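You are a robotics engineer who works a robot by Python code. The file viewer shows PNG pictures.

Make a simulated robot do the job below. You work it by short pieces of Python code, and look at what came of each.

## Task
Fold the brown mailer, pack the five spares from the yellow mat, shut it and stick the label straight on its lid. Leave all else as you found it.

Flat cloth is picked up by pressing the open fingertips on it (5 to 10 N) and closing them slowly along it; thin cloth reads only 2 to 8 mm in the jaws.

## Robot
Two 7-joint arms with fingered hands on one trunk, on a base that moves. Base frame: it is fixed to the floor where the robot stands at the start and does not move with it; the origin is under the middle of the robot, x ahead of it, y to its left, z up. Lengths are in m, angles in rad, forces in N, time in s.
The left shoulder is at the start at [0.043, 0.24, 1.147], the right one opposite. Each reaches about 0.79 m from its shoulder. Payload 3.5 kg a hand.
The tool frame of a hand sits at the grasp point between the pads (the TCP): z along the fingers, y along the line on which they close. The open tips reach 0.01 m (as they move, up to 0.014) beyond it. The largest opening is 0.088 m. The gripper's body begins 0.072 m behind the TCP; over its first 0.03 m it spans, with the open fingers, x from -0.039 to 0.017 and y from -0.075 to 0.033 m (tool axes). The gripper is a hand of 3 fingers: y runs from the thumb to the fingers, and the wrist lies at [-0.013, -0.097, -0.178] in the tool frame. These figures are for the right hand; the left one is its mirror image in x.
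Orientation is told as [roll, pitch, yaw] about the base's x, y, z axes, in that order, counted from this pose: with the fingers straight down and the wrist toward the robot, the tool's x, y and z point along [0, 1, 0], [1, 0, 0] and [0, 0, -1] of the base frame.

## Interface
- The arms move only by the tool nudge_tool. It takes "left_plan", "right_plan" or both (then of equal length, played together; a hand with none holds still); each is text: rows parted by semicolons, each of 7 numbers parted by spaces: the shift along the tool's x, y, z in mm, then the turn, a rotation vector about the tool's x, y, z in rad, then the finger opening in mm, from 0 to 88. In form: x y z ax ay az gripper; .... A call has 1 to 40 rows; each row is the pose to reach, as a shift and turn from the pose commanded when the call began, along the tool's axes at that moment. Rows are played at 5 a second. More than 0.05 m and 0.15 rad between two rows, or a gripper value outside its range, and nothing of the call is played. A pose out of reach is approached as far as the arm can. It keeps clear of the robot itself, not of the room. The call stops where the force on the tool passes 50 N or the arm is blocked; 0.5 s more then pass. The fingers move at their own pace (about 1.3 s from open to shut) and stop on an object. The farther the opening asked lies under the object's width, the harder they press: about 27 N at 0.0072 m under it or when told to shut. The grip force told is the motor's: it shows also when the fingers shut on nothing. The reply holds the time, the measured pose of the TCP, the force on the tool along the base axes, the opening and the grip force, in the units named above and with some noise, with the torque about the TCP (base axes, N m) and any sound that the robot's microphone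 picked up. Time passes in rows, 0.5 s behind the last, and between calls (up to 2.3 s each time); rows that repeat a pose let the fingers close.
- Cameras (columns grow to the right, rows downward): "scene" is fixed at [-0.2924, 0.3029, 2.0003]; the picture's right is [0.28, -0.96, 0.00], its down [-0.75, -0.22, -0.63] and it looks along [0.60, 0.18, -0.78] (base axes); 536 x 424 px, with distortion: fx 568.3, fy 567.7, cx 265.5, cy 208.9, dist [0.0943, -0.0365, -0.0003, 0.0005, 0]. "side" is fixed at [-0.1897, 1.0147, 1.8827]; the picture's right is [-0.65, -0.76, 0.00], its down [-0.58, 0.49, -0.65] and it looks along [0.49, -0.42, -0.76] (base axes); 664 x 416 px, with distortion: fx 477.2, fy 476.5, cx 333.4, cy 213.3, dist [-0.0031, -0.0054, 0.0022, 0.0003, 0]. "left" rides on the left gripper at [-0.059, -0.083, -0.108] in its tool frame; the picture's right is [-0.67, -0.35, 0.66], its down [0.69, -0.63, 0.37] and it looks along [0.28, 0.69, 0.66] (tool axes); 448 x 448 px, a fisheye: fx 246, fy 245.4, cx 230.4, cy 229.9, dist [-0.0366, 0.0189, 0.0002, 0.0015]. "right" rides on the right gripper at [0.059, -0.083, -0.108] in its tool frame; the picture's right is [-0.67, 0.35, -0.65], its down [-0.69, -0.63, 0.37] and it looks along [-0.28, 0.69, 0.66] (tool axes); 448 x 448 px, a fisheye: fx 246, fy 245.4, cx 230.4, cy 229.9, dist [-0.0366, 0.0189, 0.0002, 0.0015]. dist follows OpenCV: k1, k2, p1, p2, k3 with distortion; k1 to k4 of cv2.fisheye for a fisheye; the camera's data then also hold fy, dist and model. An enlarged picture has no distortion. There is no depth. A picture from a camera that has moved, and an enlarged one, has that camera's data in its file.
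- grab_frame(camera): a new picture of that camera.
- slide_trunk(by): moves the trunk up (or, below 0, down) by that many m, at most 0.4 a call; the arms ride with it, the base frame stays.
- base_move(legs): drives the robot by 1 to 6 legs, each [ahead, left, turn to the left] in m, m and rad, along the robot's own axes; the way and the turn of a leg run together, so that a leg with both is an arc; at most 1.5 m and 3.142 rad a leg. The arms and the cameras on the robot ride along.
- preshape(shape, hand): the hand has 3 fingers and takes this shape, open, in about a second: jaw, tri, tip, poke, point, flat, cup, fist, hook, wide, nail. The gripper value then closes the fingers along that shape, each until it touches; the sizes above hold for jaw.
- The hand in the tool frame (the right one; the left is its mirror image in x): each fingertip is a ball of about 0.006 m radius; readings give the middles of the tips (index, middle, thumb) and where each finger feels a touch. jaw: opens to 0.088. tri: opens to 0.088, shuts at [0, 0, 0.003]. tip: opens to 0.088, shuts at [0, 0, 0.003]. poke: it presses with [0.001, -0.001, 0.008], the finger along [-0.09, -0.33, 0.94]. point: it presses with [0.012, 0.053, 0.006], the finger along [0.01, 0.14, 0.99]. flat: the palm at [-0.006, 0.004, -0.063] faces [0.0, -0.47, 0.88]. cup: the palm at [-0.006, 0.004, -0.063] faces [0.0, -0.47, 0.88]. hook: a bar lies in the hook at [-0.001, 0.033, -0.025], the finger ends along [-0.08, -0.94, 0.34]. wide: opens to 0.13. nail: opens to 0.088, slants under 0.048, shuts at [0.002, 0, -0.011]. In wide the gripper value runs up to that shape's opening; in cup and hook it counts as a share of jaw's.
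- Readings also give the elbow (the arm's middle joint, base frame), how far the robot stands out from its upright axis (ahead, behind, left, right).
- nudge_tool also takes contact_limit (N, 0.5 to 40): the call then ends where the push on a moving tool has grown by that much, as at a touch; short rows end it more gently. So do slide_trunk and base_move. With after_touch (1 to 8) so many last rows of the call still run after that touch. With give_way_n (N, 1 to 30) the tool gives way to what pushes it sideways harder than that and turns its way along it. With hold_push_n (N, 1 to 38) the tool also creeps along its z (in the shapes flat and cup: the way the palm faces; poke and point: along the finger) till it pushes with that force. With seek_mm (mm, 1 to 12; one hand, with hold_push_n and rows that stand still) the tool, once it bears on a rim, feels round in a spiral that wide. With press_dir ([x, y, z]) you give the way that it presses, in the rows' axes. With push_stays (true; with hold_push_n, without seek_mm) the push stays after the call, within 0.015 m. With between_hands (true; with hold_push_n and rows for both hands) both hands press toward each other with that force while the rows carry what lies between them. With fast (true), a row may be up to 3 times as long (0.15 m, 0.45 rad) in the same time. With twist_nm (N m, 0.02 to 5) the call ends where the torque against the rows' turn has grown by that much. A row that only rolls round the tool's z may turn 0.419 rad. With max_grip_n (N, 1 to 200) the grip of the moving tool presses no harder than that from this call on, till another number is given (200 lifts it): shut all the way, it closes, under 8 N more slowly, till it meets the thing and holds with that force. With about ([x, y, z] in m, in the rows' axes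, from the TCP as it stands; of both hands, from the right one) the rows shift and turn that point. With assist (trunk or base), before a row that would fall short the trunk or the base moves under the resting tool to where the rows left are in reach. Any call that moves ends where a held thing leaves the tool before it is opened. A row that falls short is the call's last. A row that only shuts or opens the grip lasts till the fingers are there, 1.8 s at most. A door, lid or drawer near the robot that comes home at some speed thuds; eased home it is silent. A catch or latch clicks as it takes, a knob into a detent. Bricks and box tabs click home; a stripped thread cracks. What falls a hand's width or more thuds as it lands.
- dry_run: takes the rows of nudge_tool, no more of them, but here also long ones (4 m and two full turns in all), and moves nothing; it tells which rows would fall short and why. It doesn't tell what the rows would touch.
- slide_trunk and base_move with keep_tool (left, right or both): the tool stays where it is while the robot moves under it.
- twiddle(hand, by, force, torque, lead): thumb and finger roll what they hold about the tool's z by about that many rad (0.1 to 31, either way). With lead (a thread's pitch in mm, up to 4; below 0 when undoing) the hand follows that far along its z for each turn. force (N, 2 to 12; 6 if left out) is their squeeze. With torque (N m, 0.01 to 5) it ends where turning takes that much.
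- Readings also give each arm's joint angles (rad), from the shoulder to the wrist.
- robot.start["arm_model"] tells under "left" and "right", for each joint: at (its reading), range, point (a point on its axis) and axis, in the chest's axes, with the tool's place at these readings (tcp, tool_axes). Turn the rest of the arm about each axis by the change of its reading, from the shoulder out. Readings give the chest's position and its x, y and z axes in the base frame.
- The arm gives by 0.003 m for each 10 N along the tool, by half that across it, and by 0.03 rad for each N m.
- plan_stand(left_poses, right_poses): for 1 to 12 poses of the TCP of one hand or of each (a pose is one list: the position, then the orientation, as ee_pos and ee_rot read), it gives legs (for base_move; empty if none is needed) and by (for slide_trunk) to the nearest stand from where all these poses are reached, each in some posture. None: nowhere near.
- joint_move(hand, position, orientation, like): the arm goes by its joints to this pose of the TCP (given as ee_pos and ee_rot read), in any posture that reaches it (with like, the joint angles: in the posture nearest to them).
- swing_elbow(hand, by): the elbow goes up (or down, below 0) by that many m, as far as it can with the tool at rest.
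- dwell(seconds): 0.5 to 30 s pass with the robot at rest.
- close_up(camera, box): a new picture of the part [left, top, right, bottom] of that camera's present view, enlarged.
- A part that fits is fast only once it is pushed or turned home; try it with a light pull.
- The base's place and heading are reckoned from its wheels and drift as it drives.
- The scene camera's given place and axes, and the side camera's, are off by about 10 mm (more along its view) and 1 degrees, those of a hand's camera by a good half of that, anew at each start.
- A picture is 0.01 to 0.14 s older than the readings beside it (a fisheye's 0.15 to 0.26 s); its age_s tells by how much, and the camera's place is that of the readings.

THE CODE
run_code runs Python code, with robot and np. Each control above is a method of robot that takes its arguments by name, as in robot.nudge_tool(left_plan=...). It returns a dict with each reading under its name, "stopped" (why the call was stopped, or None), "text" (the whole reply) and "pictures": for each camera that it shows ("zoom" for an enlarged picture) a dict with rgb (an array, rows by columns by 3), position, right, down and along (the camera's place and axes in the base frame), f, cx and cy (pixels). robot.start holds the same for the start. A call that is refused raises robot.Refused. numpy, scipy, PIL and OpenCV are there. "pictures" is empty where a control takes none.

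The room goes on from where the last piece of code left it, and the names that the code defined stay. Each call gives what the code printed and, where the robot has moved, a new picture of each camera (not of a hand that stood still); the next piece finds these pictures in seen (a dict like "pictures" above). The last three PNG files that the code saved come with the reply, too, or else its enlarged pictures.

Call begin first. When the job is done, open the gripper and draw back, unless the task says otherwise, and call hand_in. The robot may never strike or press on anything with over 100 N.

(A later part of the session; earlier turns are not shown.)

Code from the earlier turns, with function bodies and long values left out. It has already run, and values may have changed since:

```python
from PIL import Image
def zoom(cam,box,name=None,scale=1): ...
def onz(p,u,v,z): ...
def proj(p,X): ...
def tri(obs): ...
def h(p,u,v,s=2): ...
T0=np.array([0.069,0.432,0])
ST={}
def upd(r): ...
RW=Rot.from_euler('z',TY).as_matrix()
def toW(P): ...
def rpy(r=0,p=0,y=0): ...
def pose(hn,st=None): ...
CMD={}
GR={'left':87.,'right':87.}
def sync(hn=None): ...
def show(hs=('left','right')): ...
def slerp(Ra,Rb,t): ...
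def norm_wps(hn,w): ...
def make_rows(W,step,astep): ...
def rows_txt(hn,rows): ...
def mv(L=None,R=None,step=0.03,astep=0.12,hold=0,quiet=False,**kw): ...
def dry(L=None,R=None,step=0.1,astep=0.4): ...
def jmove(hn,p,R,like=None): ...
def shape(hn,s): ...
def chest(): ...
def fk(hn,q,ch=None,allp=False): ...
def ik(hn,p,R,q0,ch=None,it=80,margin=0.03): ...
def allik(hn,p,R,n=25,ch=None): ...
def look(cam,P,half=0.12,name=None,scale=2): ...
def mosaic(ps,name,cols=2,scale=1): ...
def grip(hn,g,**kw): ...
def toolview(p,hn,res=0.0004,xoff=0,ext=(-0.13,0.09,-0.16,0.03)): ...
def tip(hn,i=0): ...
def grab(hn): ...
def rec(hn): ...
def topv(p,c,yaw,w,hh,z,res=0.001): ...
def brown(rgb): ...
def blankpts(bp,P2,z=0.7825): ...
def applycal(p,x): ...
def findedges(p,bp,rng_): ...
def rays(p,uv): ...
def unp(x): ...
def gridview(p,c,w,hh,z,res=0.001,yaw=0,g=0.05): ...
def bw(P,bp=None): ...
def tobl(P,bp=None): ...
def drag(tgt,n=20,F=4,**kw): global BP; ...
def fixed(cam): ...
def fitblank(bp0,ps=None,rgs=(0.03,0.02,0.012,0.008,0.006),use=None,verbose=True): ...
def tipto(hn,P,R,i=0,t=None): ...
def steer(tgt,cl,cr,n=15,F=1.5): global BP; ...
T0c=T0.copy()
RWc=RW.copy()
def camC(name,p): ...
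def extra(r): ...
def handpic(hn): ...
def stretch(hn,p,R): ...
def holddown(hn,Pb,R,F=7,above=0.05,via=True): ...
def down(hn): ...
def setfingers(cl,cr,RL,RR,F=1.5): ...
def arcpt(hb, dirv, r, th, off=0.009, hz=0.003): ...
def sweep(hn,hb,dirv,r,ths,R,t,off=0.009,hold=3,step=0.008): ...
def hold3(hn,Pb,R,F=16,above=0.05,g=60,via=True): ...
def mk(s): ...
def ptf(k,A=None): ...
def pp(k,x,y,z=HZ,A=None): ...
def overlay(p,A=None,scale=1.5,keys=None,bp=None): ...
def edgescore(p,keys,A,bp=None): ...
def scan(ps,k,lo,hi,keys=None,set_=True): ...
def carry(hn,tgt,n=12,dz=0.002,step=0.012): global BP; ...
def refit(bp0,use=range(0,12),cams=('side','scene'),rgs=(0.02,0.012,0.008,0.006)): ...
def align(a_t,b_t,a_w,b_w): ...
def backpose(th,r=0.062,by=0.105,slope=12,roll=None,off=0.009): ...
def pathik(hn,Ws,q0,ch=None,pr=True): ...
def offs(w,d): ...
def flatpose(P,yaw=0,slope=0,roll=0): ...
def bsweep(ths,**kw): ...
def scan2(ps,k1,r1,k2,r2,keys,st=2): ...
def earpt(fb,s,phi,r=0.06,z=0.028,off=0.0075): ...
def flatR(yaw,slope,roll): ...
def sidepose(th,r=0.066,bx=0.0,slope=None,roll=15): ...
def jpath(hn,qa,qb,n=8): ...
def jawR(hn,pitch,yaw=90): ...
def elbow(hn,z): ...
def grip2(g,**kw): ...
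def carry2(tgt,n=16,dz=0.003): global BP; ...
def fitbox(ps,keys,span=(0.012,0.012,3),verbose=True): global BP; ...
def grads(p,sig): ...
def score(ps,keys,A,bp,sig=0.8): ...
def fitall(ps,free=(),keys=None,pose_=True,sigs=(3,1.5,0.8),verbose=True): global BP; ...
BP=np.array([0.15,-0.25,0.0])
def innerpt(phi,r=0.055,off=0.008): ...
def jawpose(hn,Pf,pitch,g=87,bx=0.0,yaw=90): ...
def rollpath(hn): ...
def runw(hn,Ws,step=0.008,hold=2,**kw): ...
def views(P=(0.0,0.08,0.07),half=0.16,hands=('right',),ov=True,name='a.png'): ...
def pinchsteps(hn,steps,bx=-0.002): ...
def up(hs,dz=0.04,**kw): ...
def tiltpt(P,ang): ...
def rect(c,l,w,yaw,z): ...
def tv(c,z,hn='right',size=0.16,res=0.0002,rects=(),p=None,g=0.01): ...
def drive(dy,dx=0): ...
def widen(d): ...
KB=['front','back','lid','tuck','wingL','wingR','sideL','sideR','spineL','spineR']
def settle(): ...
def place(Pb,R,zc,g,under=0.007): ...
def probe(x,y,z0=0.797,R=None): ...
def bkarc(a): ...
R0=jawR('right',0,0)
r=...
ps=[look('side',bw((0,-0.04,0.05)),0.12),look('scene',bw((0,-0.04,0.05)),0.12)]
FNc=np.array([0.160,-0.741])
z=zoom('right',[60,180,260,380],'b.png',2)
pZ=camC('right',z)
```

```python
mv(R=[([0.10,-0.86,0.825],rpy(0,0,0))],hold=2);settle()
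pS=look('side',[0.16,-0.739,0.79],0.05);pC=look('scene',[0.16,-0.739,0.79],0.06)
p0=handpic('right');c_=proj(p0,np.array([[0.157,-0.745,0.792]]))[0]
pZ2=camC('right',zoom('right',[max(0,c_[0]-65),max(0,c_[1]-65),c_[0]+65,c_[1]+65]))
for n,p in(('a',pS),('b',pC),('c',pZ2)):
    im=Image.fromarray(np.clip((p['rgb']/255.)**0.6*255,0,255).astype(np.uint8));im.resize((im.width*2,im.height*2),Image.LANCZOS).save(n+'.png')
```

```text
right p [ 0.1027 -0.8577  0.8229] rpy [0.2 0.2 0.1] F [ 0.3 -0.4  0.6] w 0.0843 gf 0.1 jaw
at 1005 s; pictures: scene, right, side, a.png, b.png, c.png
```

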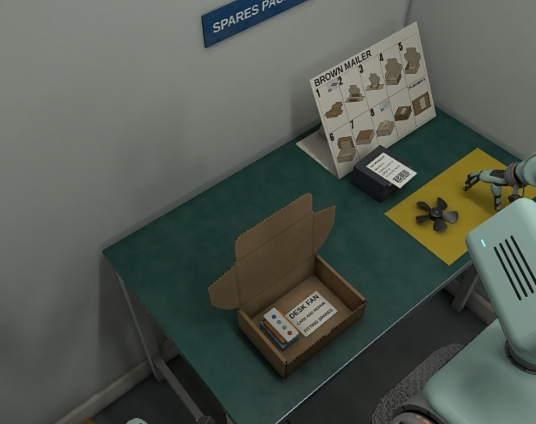

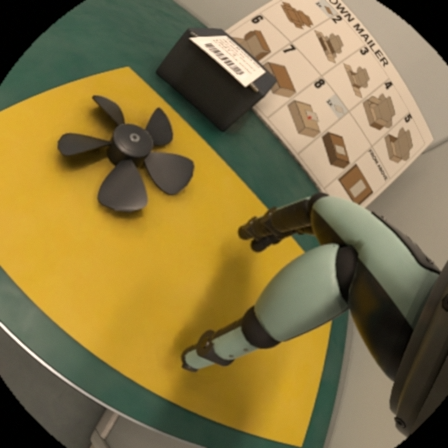

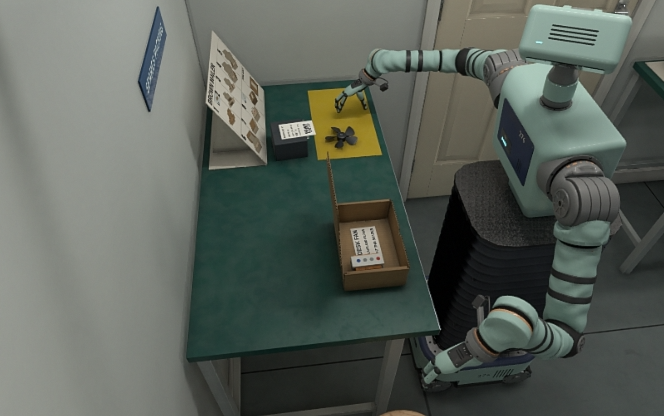

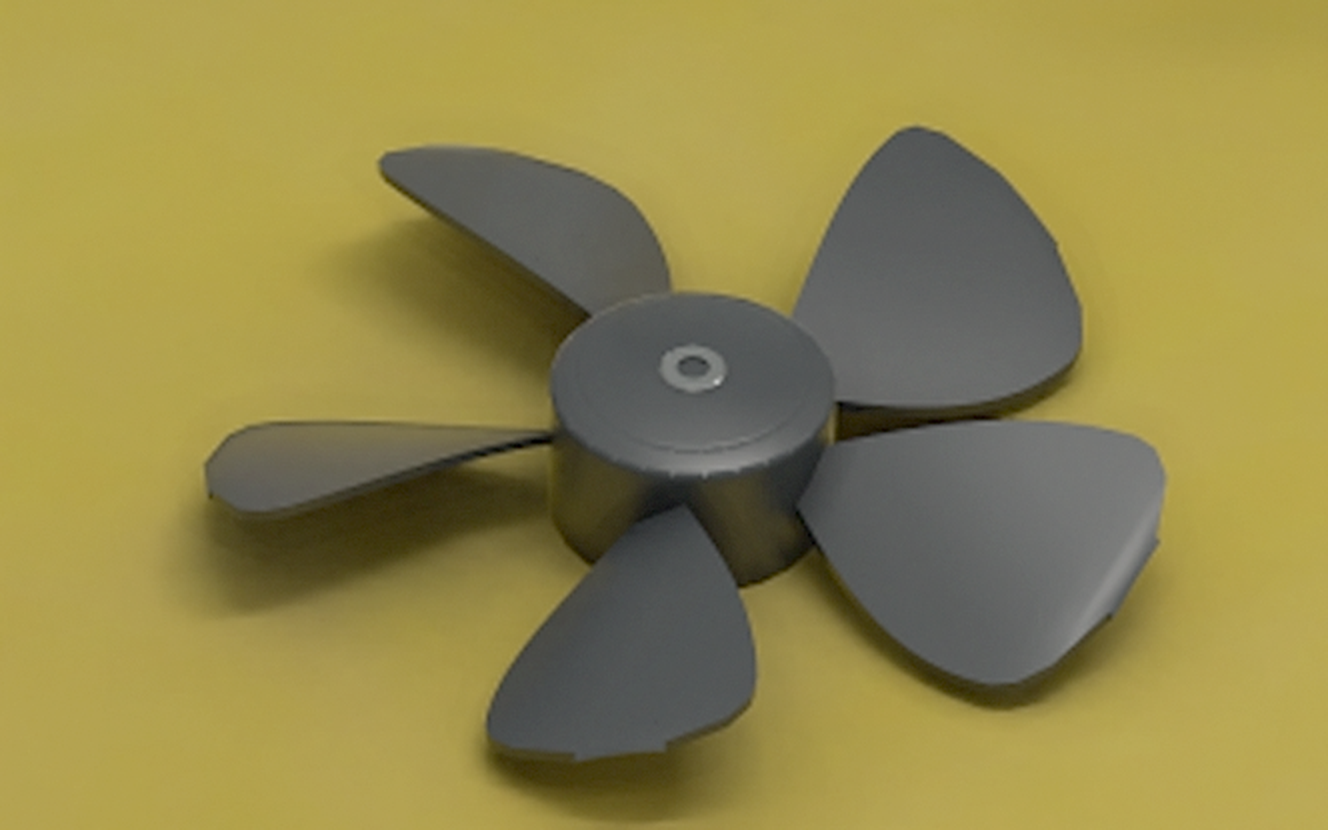

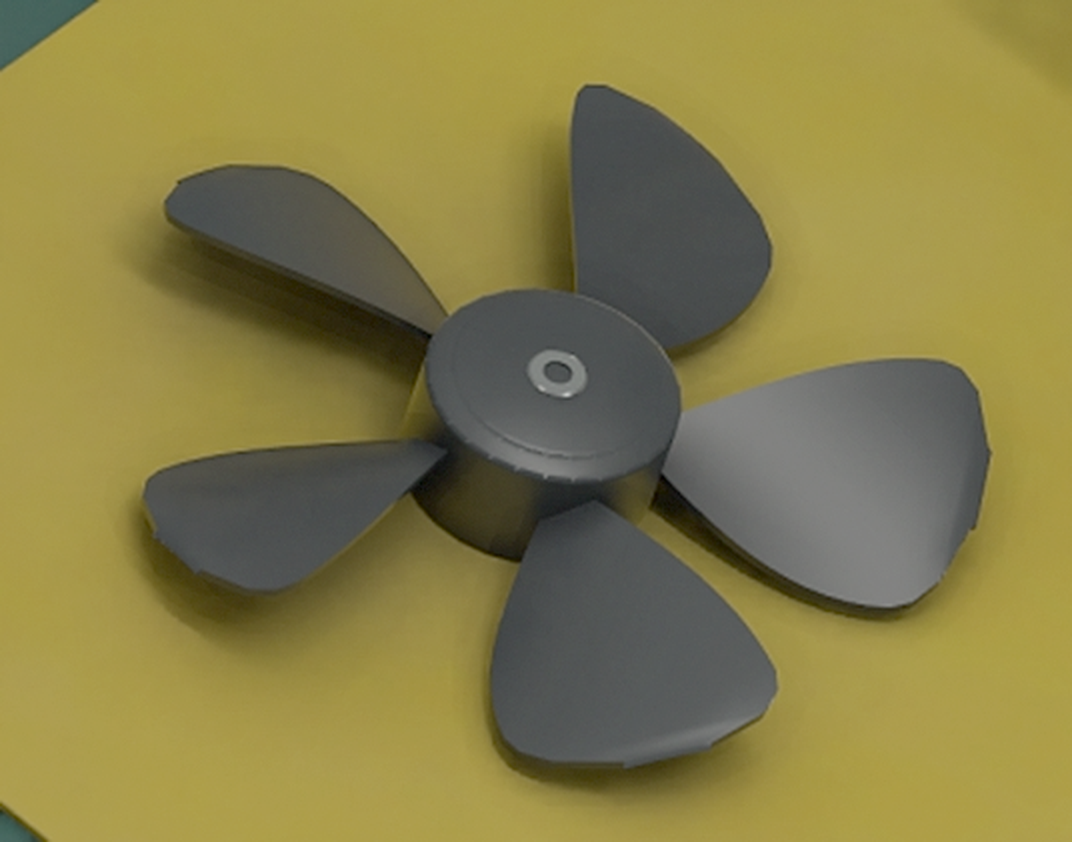

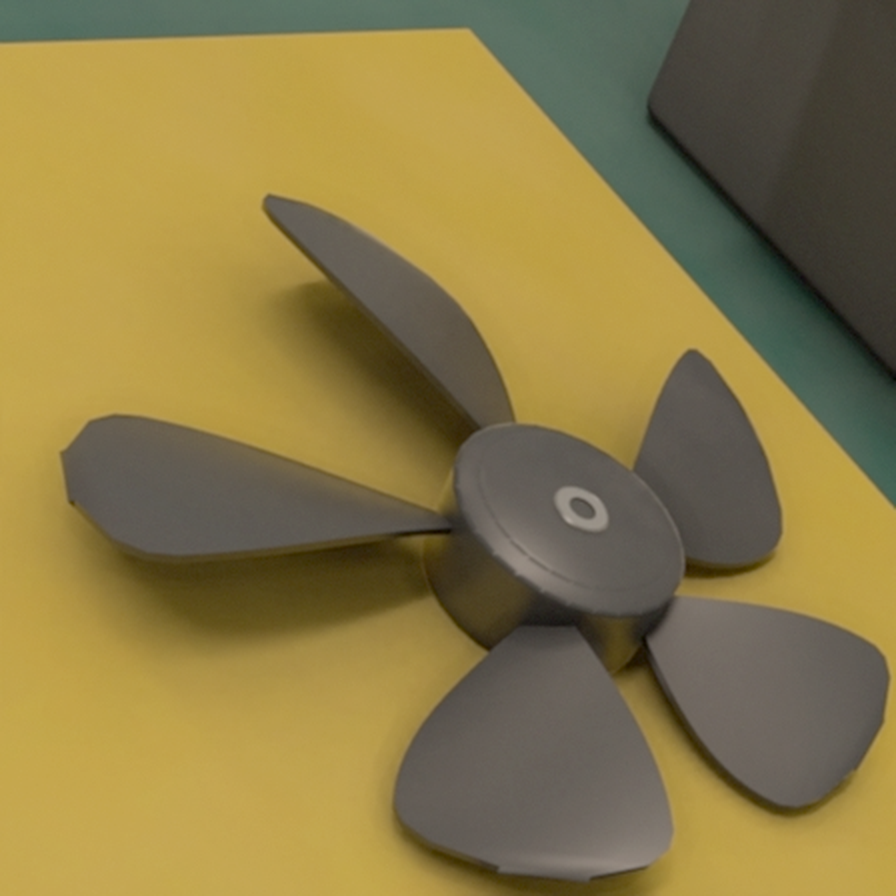

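```python
Hf,_=tri([h(pS,692,367),h(pC,558,373)]);Hh,e=tri([h(pZ2,581,508),h(pZ,574,403)]);print('hub fixed',Hf,'hand',Hh,e)
def pol(P,H): d=P-H;return 'r %.1f az %.1f dz %.1f'%(np.hypot(d[0],d[1])*1000,np.degrees(np.arctan2(d[1],d[0])),d[2]*1000)
for n,a,b in [('root75 top',(688,507),(446,452)),('root147 top',(835,442),(595,500)),('root147 bot',(798,507),(538,521)),('tip291 hi',(382,163),(585,88)),('tip219 hi',(915,127),(955,365)),('tip147 lo',(1005,683),(530,760))]:
    P,e=tri([h(pS,*a),h(pC,*b)]);print(n,pol(P,Hf),e)
P,e=tri([h(pZ2,575,628),h(pZ,572,476)]);print('root219 top',pol(P,Hh),e)
P,e=tri([h(pZ2,452,523),h(pZ,505,430)]);print('root147 top',pol(P,Hh),e)
print('rim',[pol(onz(*h(pS,u,v),Hf[2]-0.002),Hf) for u,v in((551,385),(835,392),(700,475),(680,292))])
print('base',pol(onz(*h(pC,490,551),Hf[2]-0.021),Hf),pol(onz(*h(pC,490,551),Hf[2]-0.019),Hf),pol(onz(*h(pC,490,551),Hf[2]-0.023),Hf))
```

```text
hub fixed [ 0.1605 -0.7388  0.7996] hand [ 0.1553 -0.7445  0.8038] [0.0002, 0.0002]
root75 top r 18.0 az 81.2 dz -5.9 [0.0007, 0.0007]
root147 top r 18.5 az 148.5 dz -4.7 [0.0006, 0.0006]
root147 bot r 17.4 az 129.1 dz -10.9 [0.0007, 0.0007]
tip291 hi r 54.6 az -54.4 dz -2.4 [0.0005, 0.0005]
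tip219 hi r 54.3 az -126.8 dz -1.8 [0.0008, 0.0008]
tip147 lo r 50.0 az 131.1 dz -20.3 [0.0001, 0.0001]
root219 top r 17.4 az -136.5 dz -6.0 [0.0002, 0.0002]
root147 top r 15.9 az 145.8 dz -7.4 [0.0003, 0.0003]
rim ['r 16.5 az -1.1 dz -2.0', 'r 17.3 az 164.1 dz -2.0', 'r 17.8 az 86.6 dz -2.0', 'r 15.4 az -93.0 dz -2.0']
base r 14.9 az 113.4 dz -21.0 r 16.7 az 113.6 dz -19.0 r 13.2 az 113.0 dz -23.0
at 1005 s; pictures: none, as the robot has not moved
```

```python
shape('right','tip');grip('right',42)
Rf=rpy(0,0,20.5);c=[0.1535,-0.7398]
mv(R=[([0.12,-0.82,0.845],rpy(0,0,10)),([*c,0.84],Rf)],quiet=True)
mv(R=([*c,0.815],Rf),hold=4,step=0.01);settle();print(ST['right_fingertips'])
p0=handpic('right');c_=proj(p0,np.array([[0.155,-0.744,0.80]]))[0]
pZ3=camC('right',zoom('right',[max(0,c_[0]-100),max(0,c_[1]-100),c_[0]+100,c_[1]+100]))
im=tv(Hh[:2],0.8035,p=pZ3,size=0.12,res=0.00015)
Image.fromarray(np.clip((im/255.)**0.65*255,0,255).astype(np.uint8)).save('a.png')
```

```text
right p [ 0.1522 -0.7402  0.8142] rpy [-0.3  0.1 20.2] F [ 0.5  0.5 -0.7] w 0.0418 gf 0.1 tip
[[0.0001, 0.0265, 0.0032], [-0.006, -0.0028, -0.0391], [-0.0001, -0.0282, 0.0027]]
at 1012 s; pictures: scene, right, side, a.png
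```

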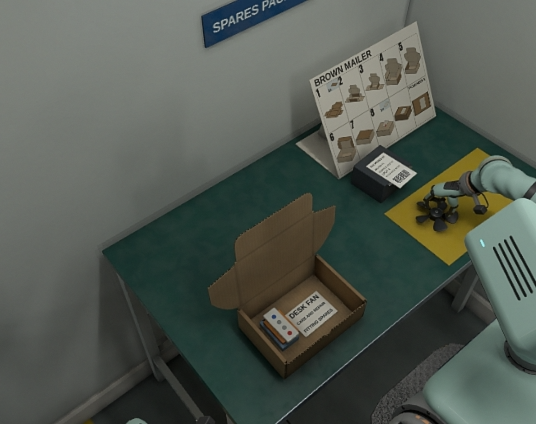

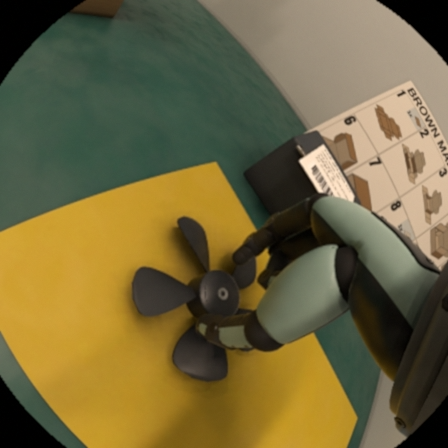

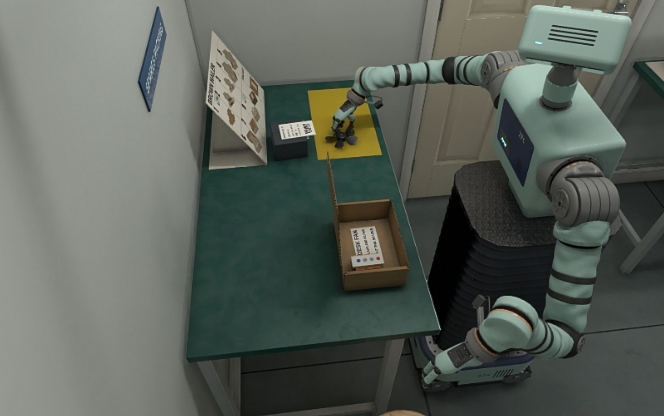

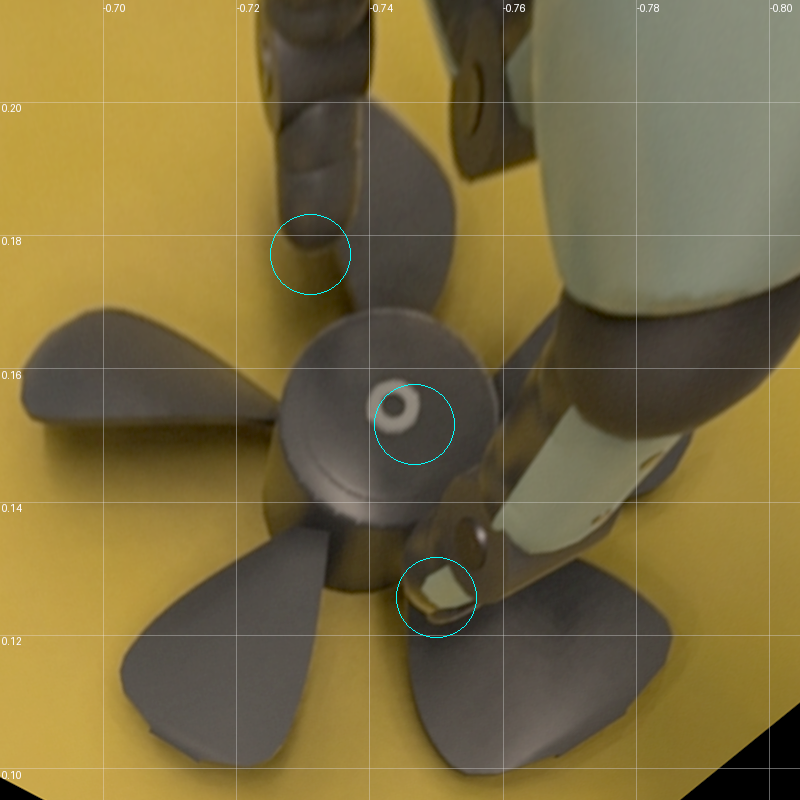

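```python
c=[0.154,-0.7378]
mv(R=([*c,0.812],Rf),hold=2,quiet=True)
r=mv(R=([*c,0.7975],Rf),step=0.002,hold=1,contact_limit=2)
r=upd(robot.nudge_tool(right_plan=';'.join(['0 0 0 0 0 0 22']*8),max_grip_n=8));GR['right']=22;extra(r);show();print(ST['right_fingertips'])
ims=[look('side',[0.16,-0.739,0.80],0.06),handpic('right')]
r=mv(R=(CMD['right'][0]+[0,0,0.015],),step=0.003,hold=3)
ims+=[look('side',[0.16,-0.739,0.80],0.06),handpic('right')]
mosaic([np.clip((p['rgb']/255.)**0.65*255,0,255).astype(np.uint8) for p in ims],'a.png',2,1.3)
```

```text
>> right_touch: [-, -, [-0.0038, -0.0305, 0.0097]]
right p [ 0.1531 -0.7385  0.7974] rpy [-0.3  0.1 20.2] F [0.9 0.6 0.9] w 0.042 gf 0.1 tip
  >> right_touch: [[-0.001, 0.0146, 0.0041], -, [0.0005, -0.0167, 0.0028]]
left p [0.086  0.1832 0.9406] rpy [-0.1 -0.1 14.4] F [ 0.5 -0.6 -0.3] w 0.0504 gf 0.0 jaw
right p [ 0.153  -0.7386  0.7974] rpy [-0.3  0.1 20.2] F [ 1.2 -0.5  0.7] w 0.0253 gf 7.2 tip
[[0.0008, 0.0188, 0.0042], [-0.0069, -0.0019, -0.0484], [-0.0002, -0.0215, 0.002]]
  >> right_touch: [[-0.0014, 0.0136, 0.0038], -, [0.0006, -0.0166, 0.0028]]
right p [ 0.1537 -0.7383  0.8119] rpy [-0.3  0.1 20.2] F [-0.1  0.3  0.5] w 0.024 gf 7.6 tip
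at 1019 s; pictures: scene, right, side, a.png
```

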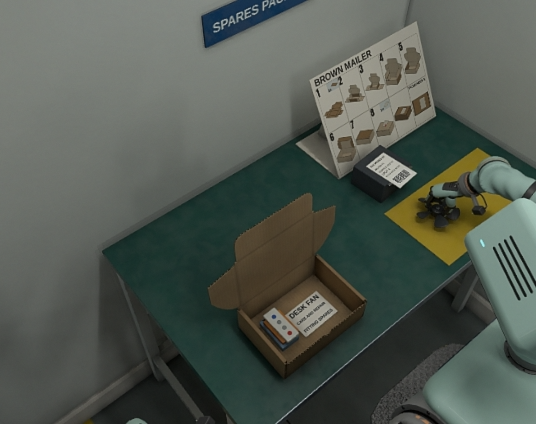

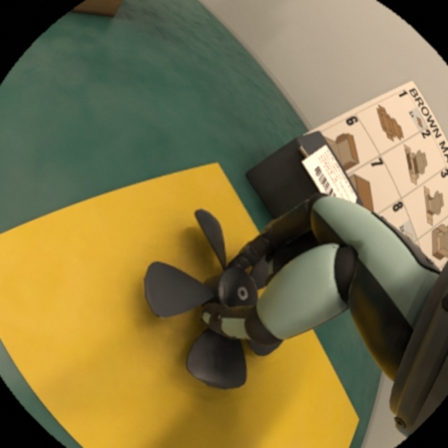

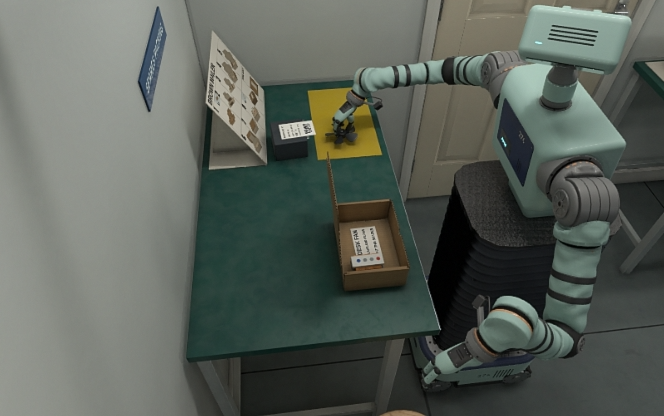

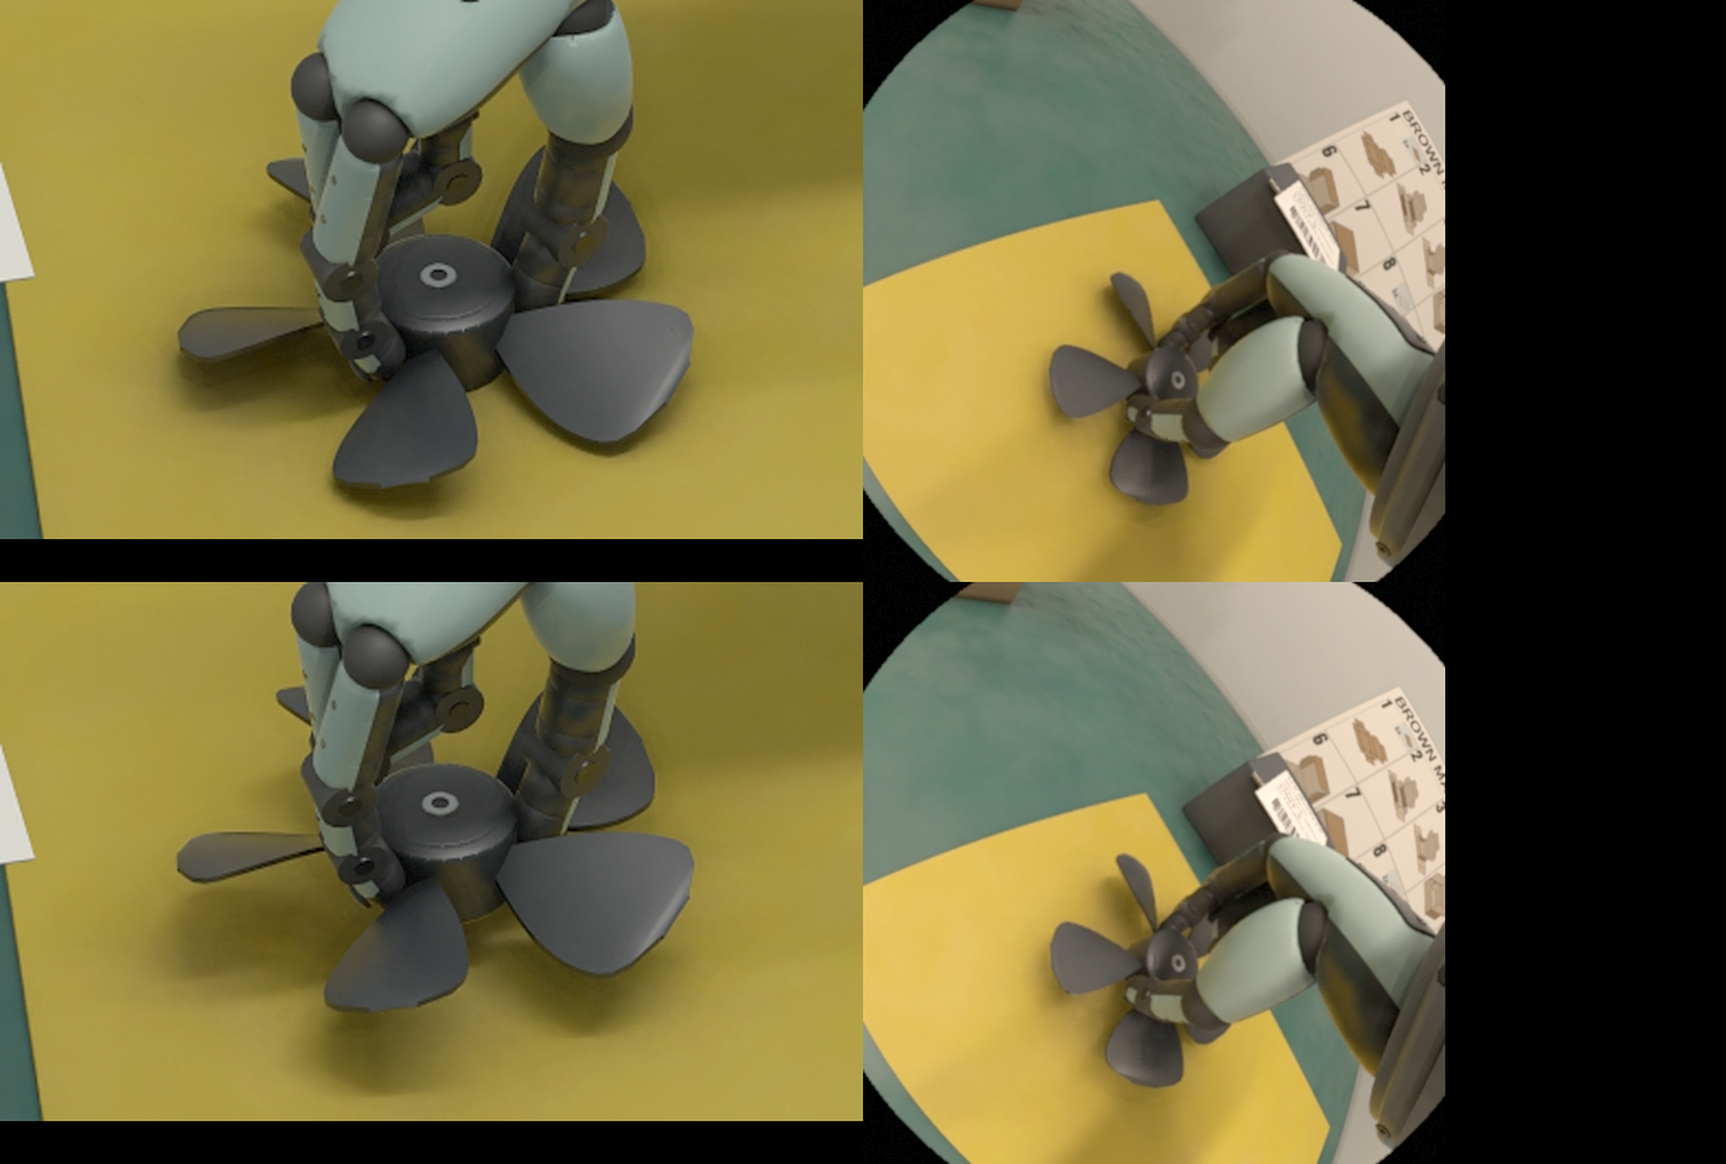

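```python
r=upd(robot.dwell(seconds=3));extra(r)
mv(R=[([0.14,-0.70,0.835],Rf),([0.145,-0.52,0.86],Rf),([0.15,-0.45,0.905],Rf),(bw((0.008,-0.038,0.122)),Rf)],step=0.025,hold=4)
settle()
pR=handpic('right')
BPf=BP.copy();fitall([pR],keys=['front','back','lid','sideL','sideR','spineL','spineR','wingL']);BPh=BP.copy();BP=BPf.copy();print(BPf,BPh)
ps=[look('side',bw((0,-0.04,0.08)),0.13),look('scene',bw((0,-0.04,0.08)),0.13)]
mosaic([overlay(p,keys=KB) for p in ps]+[overlay(pR,keys=KB,bp=BPh)],'a.png',2)
```

```text
>> right_touch: [[-0.0005, 0.0138, 0.0026], -, [0.0005, -0.0175, 0.003]]
  >> right_touch: [[-0.0006, 0.0135, 0.0032], -, [-0.0004, -0.0172, 0.0025]]
right p [ 0.1554 -0.2806  0.9015] rpy [ 0.   0.1 20.6] F [1.1 0.  0. ] w 0.0249 gf 8.2 tip
box [ 0.154  -0.2492] -1.21 {}
[ 0.1501 -0.2426 -0.0036] [ 0.154  -0.2492 -0.0211]
at 1028 s; pictures: scene, right, side, a.png
```

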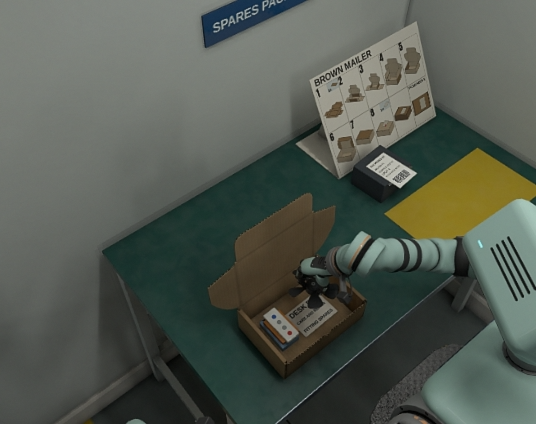

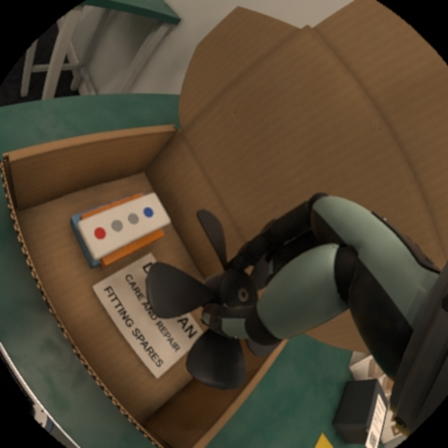

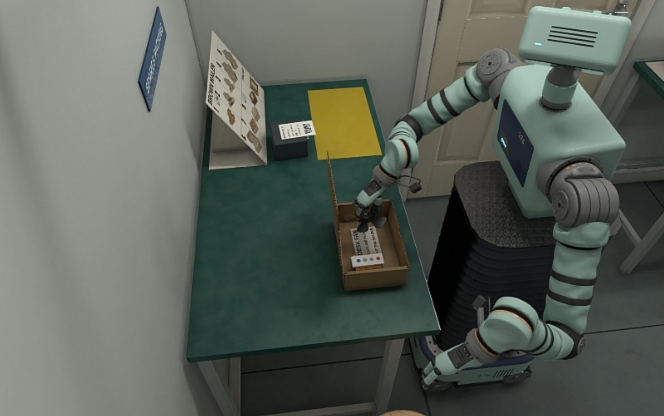

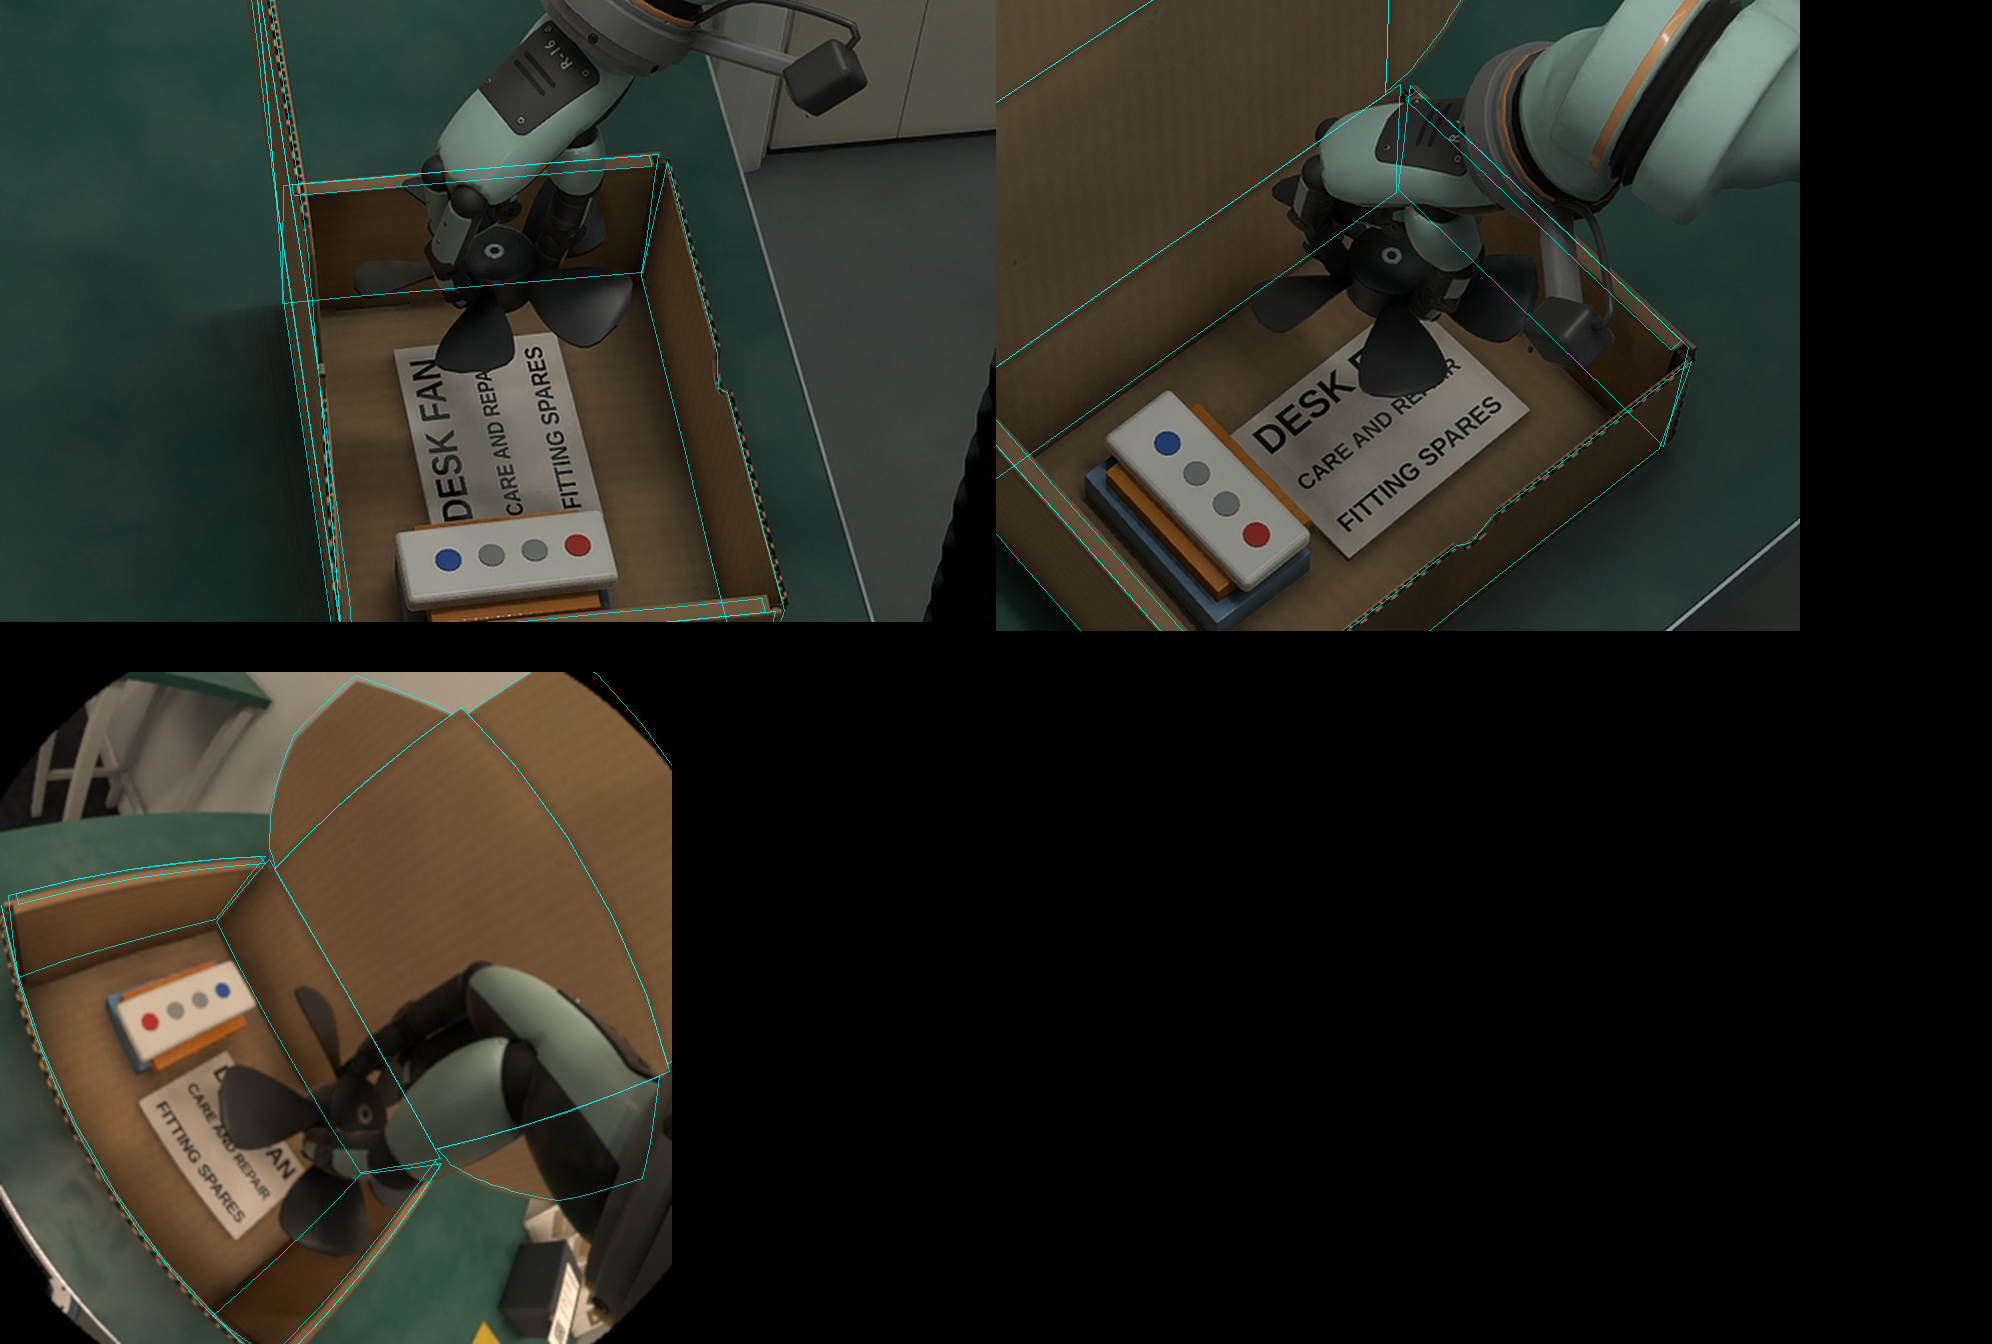

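```python
Hb,e=tri([h(ps[0],495,250,1.5),h(ps[1],1391-996,255,1.5)]);print(tobl(Hb),e,tobl(pose('right')[0]))
d=np.array([0.013,-0.039])-tobl(Hb)[:2];t=tobl(pose('right')[0])[:2]+d;print(d,t)
place(t,Rf,0.0225,42)
settle()
ps=[look('side',bw((0,0,0.05)),0.14),look('scene',bw((0,0,0.05)),0.14),handpic('right')]
mosaic(ps,'a.png',2,1.4)
```

```text
[ 0.0054 -0.0364  0.1264] [0.0, 0.0] [ 0.0046 -0.0371  0.1196]
[ 0.0076 -0.0026] [ 0.0122 -0.0397]
  >> right_touch: [[-0.0011, 0.0144, 0.0035], -, [-0.0002, -0.0159, 0.002]] | stopped in row 8 (right hand): the force on the tool changed by as much as was asked; the commanded pose now lies on the row's line, as far along as the tool got
right p [ 0.1635 -0.282   0.8025] rpy [ 0.   0.1 20.6] F [-0.5 -0.3  1.9] w 0.0231 gf 8.2 tip
z above table 0.022499999999999964 expected 0.0225
at 1038 s; pictures: scene, right, side, a.png
```

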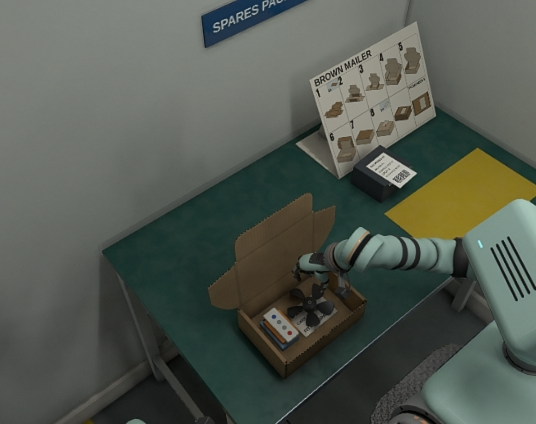

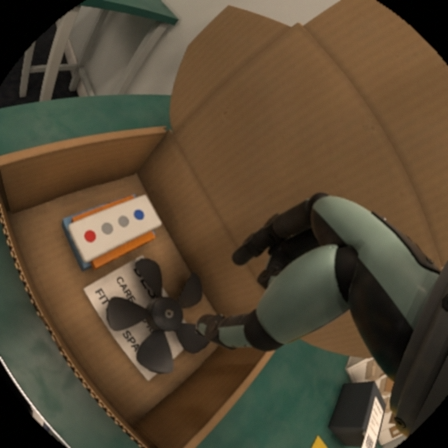

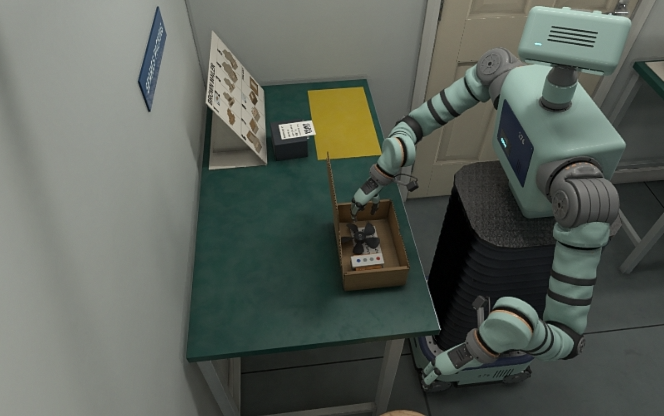

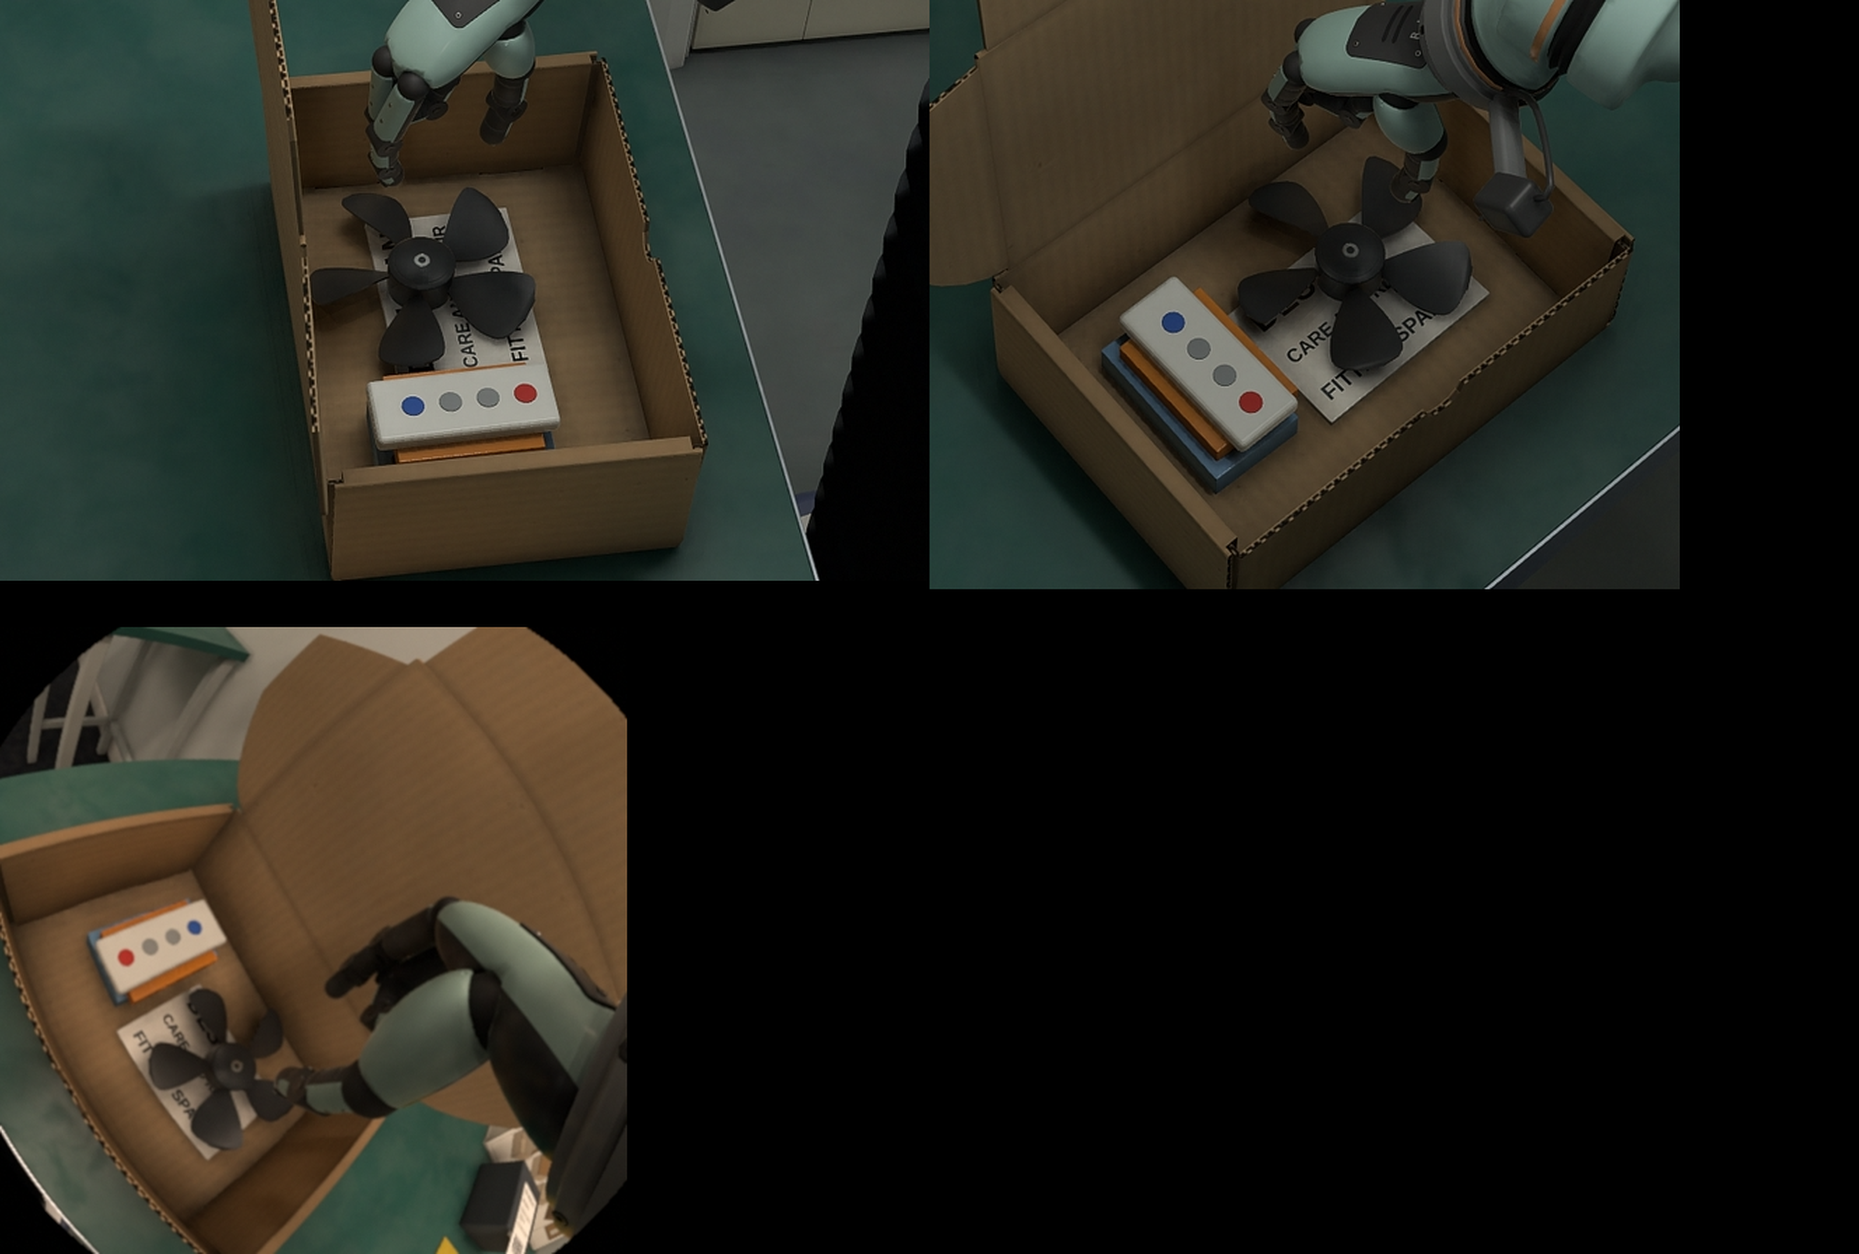

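```python
mv(R=[(bw((-0.02,-0.06,0.14)),Rf),([0.10,-0.46,0.93],rpy(0,0,35))],quiet=True)
shape('right','jaw');grip('right',50,max_grip_n=200)
drive(0.04)
mv(L=[([0.11,0.08,0.93],rpy(0,0,-10)),([0.11,-0.04,0.93],rpy(0,0,-35))],R=([0.11,-0.45,0.93],rpy(0,0,35)),hold=3);settle()
print(chest()[0],ST['left_joint angles'],ST['right_joint angles'],toW(ST['left_elbow']),toW(ST['right_elbow']))
pf=[look('side',bw((0.02,0,0.15)),0.22),look('scene',bw((0.02,0,0.15)),0.22)]
fitall(pf,free=['front','back','lid'],keys=KB);BPf=BP.copy()
ph=[handpic('right'),handpic('left')]
for q in ([ph[0]],[ph[1]],ph):
    BP=BPf.copy();fitall(q,keys=KB)
BPh=BP.copy();BP=BPf.copy()
mosaic([overlay(p,keys=KB) for p in pf]+[overlay(p,keys=KB,bp=BPh) for p in ph],'a.png',2)
print(T0,RW,T0c,RWc,toW(np.array([1.,0,0])),RW.T@(np.array([1.,0,0])-T0))
```

```text
left p [ 0.1105 -0.0416  0.9316] rpy [  0.    0.2 -34.7] F [ 1.1 -0.6  0.6] w 0.0504 gf 0.1 jaw
right p [ 0.1112 -0.4512  0.9293] rpy [-0.1  0.1 34.7] F [ 0.3 -0.1 -0.4] w 0.0492 gf 0.1 jaw
[-0.2871 -0.2473  1.163 ] [0.351, 0.424, 0.063, 2.353, 1.599, -2.332, 0.826] [0.426, 0.822, -0.202, 2.32, 1.494, -1.829, 0.824] [-0.1383  0.1091  0.8997] [-0.138  -0.6968  0.9689]
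box [ 0.1504 -0.2426] -0.32 {'front': 86.6, 'back': 87.0, 'lid': -0.6}
box [ 0.1517 -0.2507] -1.05 {}
box [ 0.1537 -0.2507] -0.72 {}
box [ 0.1528 -0.2504] -0.93 {}
[0.069 0.432 0.   ] [[ 0.5563 -0.831   0.    ]
 [ 0.831   0.5563  0.    ]
 [ 0.      0.      1.    ]] [0.069 0.432 0.   ] [[ 0.5563 -0.831   0.    ]
 [ 0.831   0.5563  0.    ]
 [ 0.      0.      1.    ]] [ 0.1589 -1.014   0.    ] [ 0.1589 -1.014   0.    ]
at 1048 s; pictures: scene, right, left, side, a.png
```

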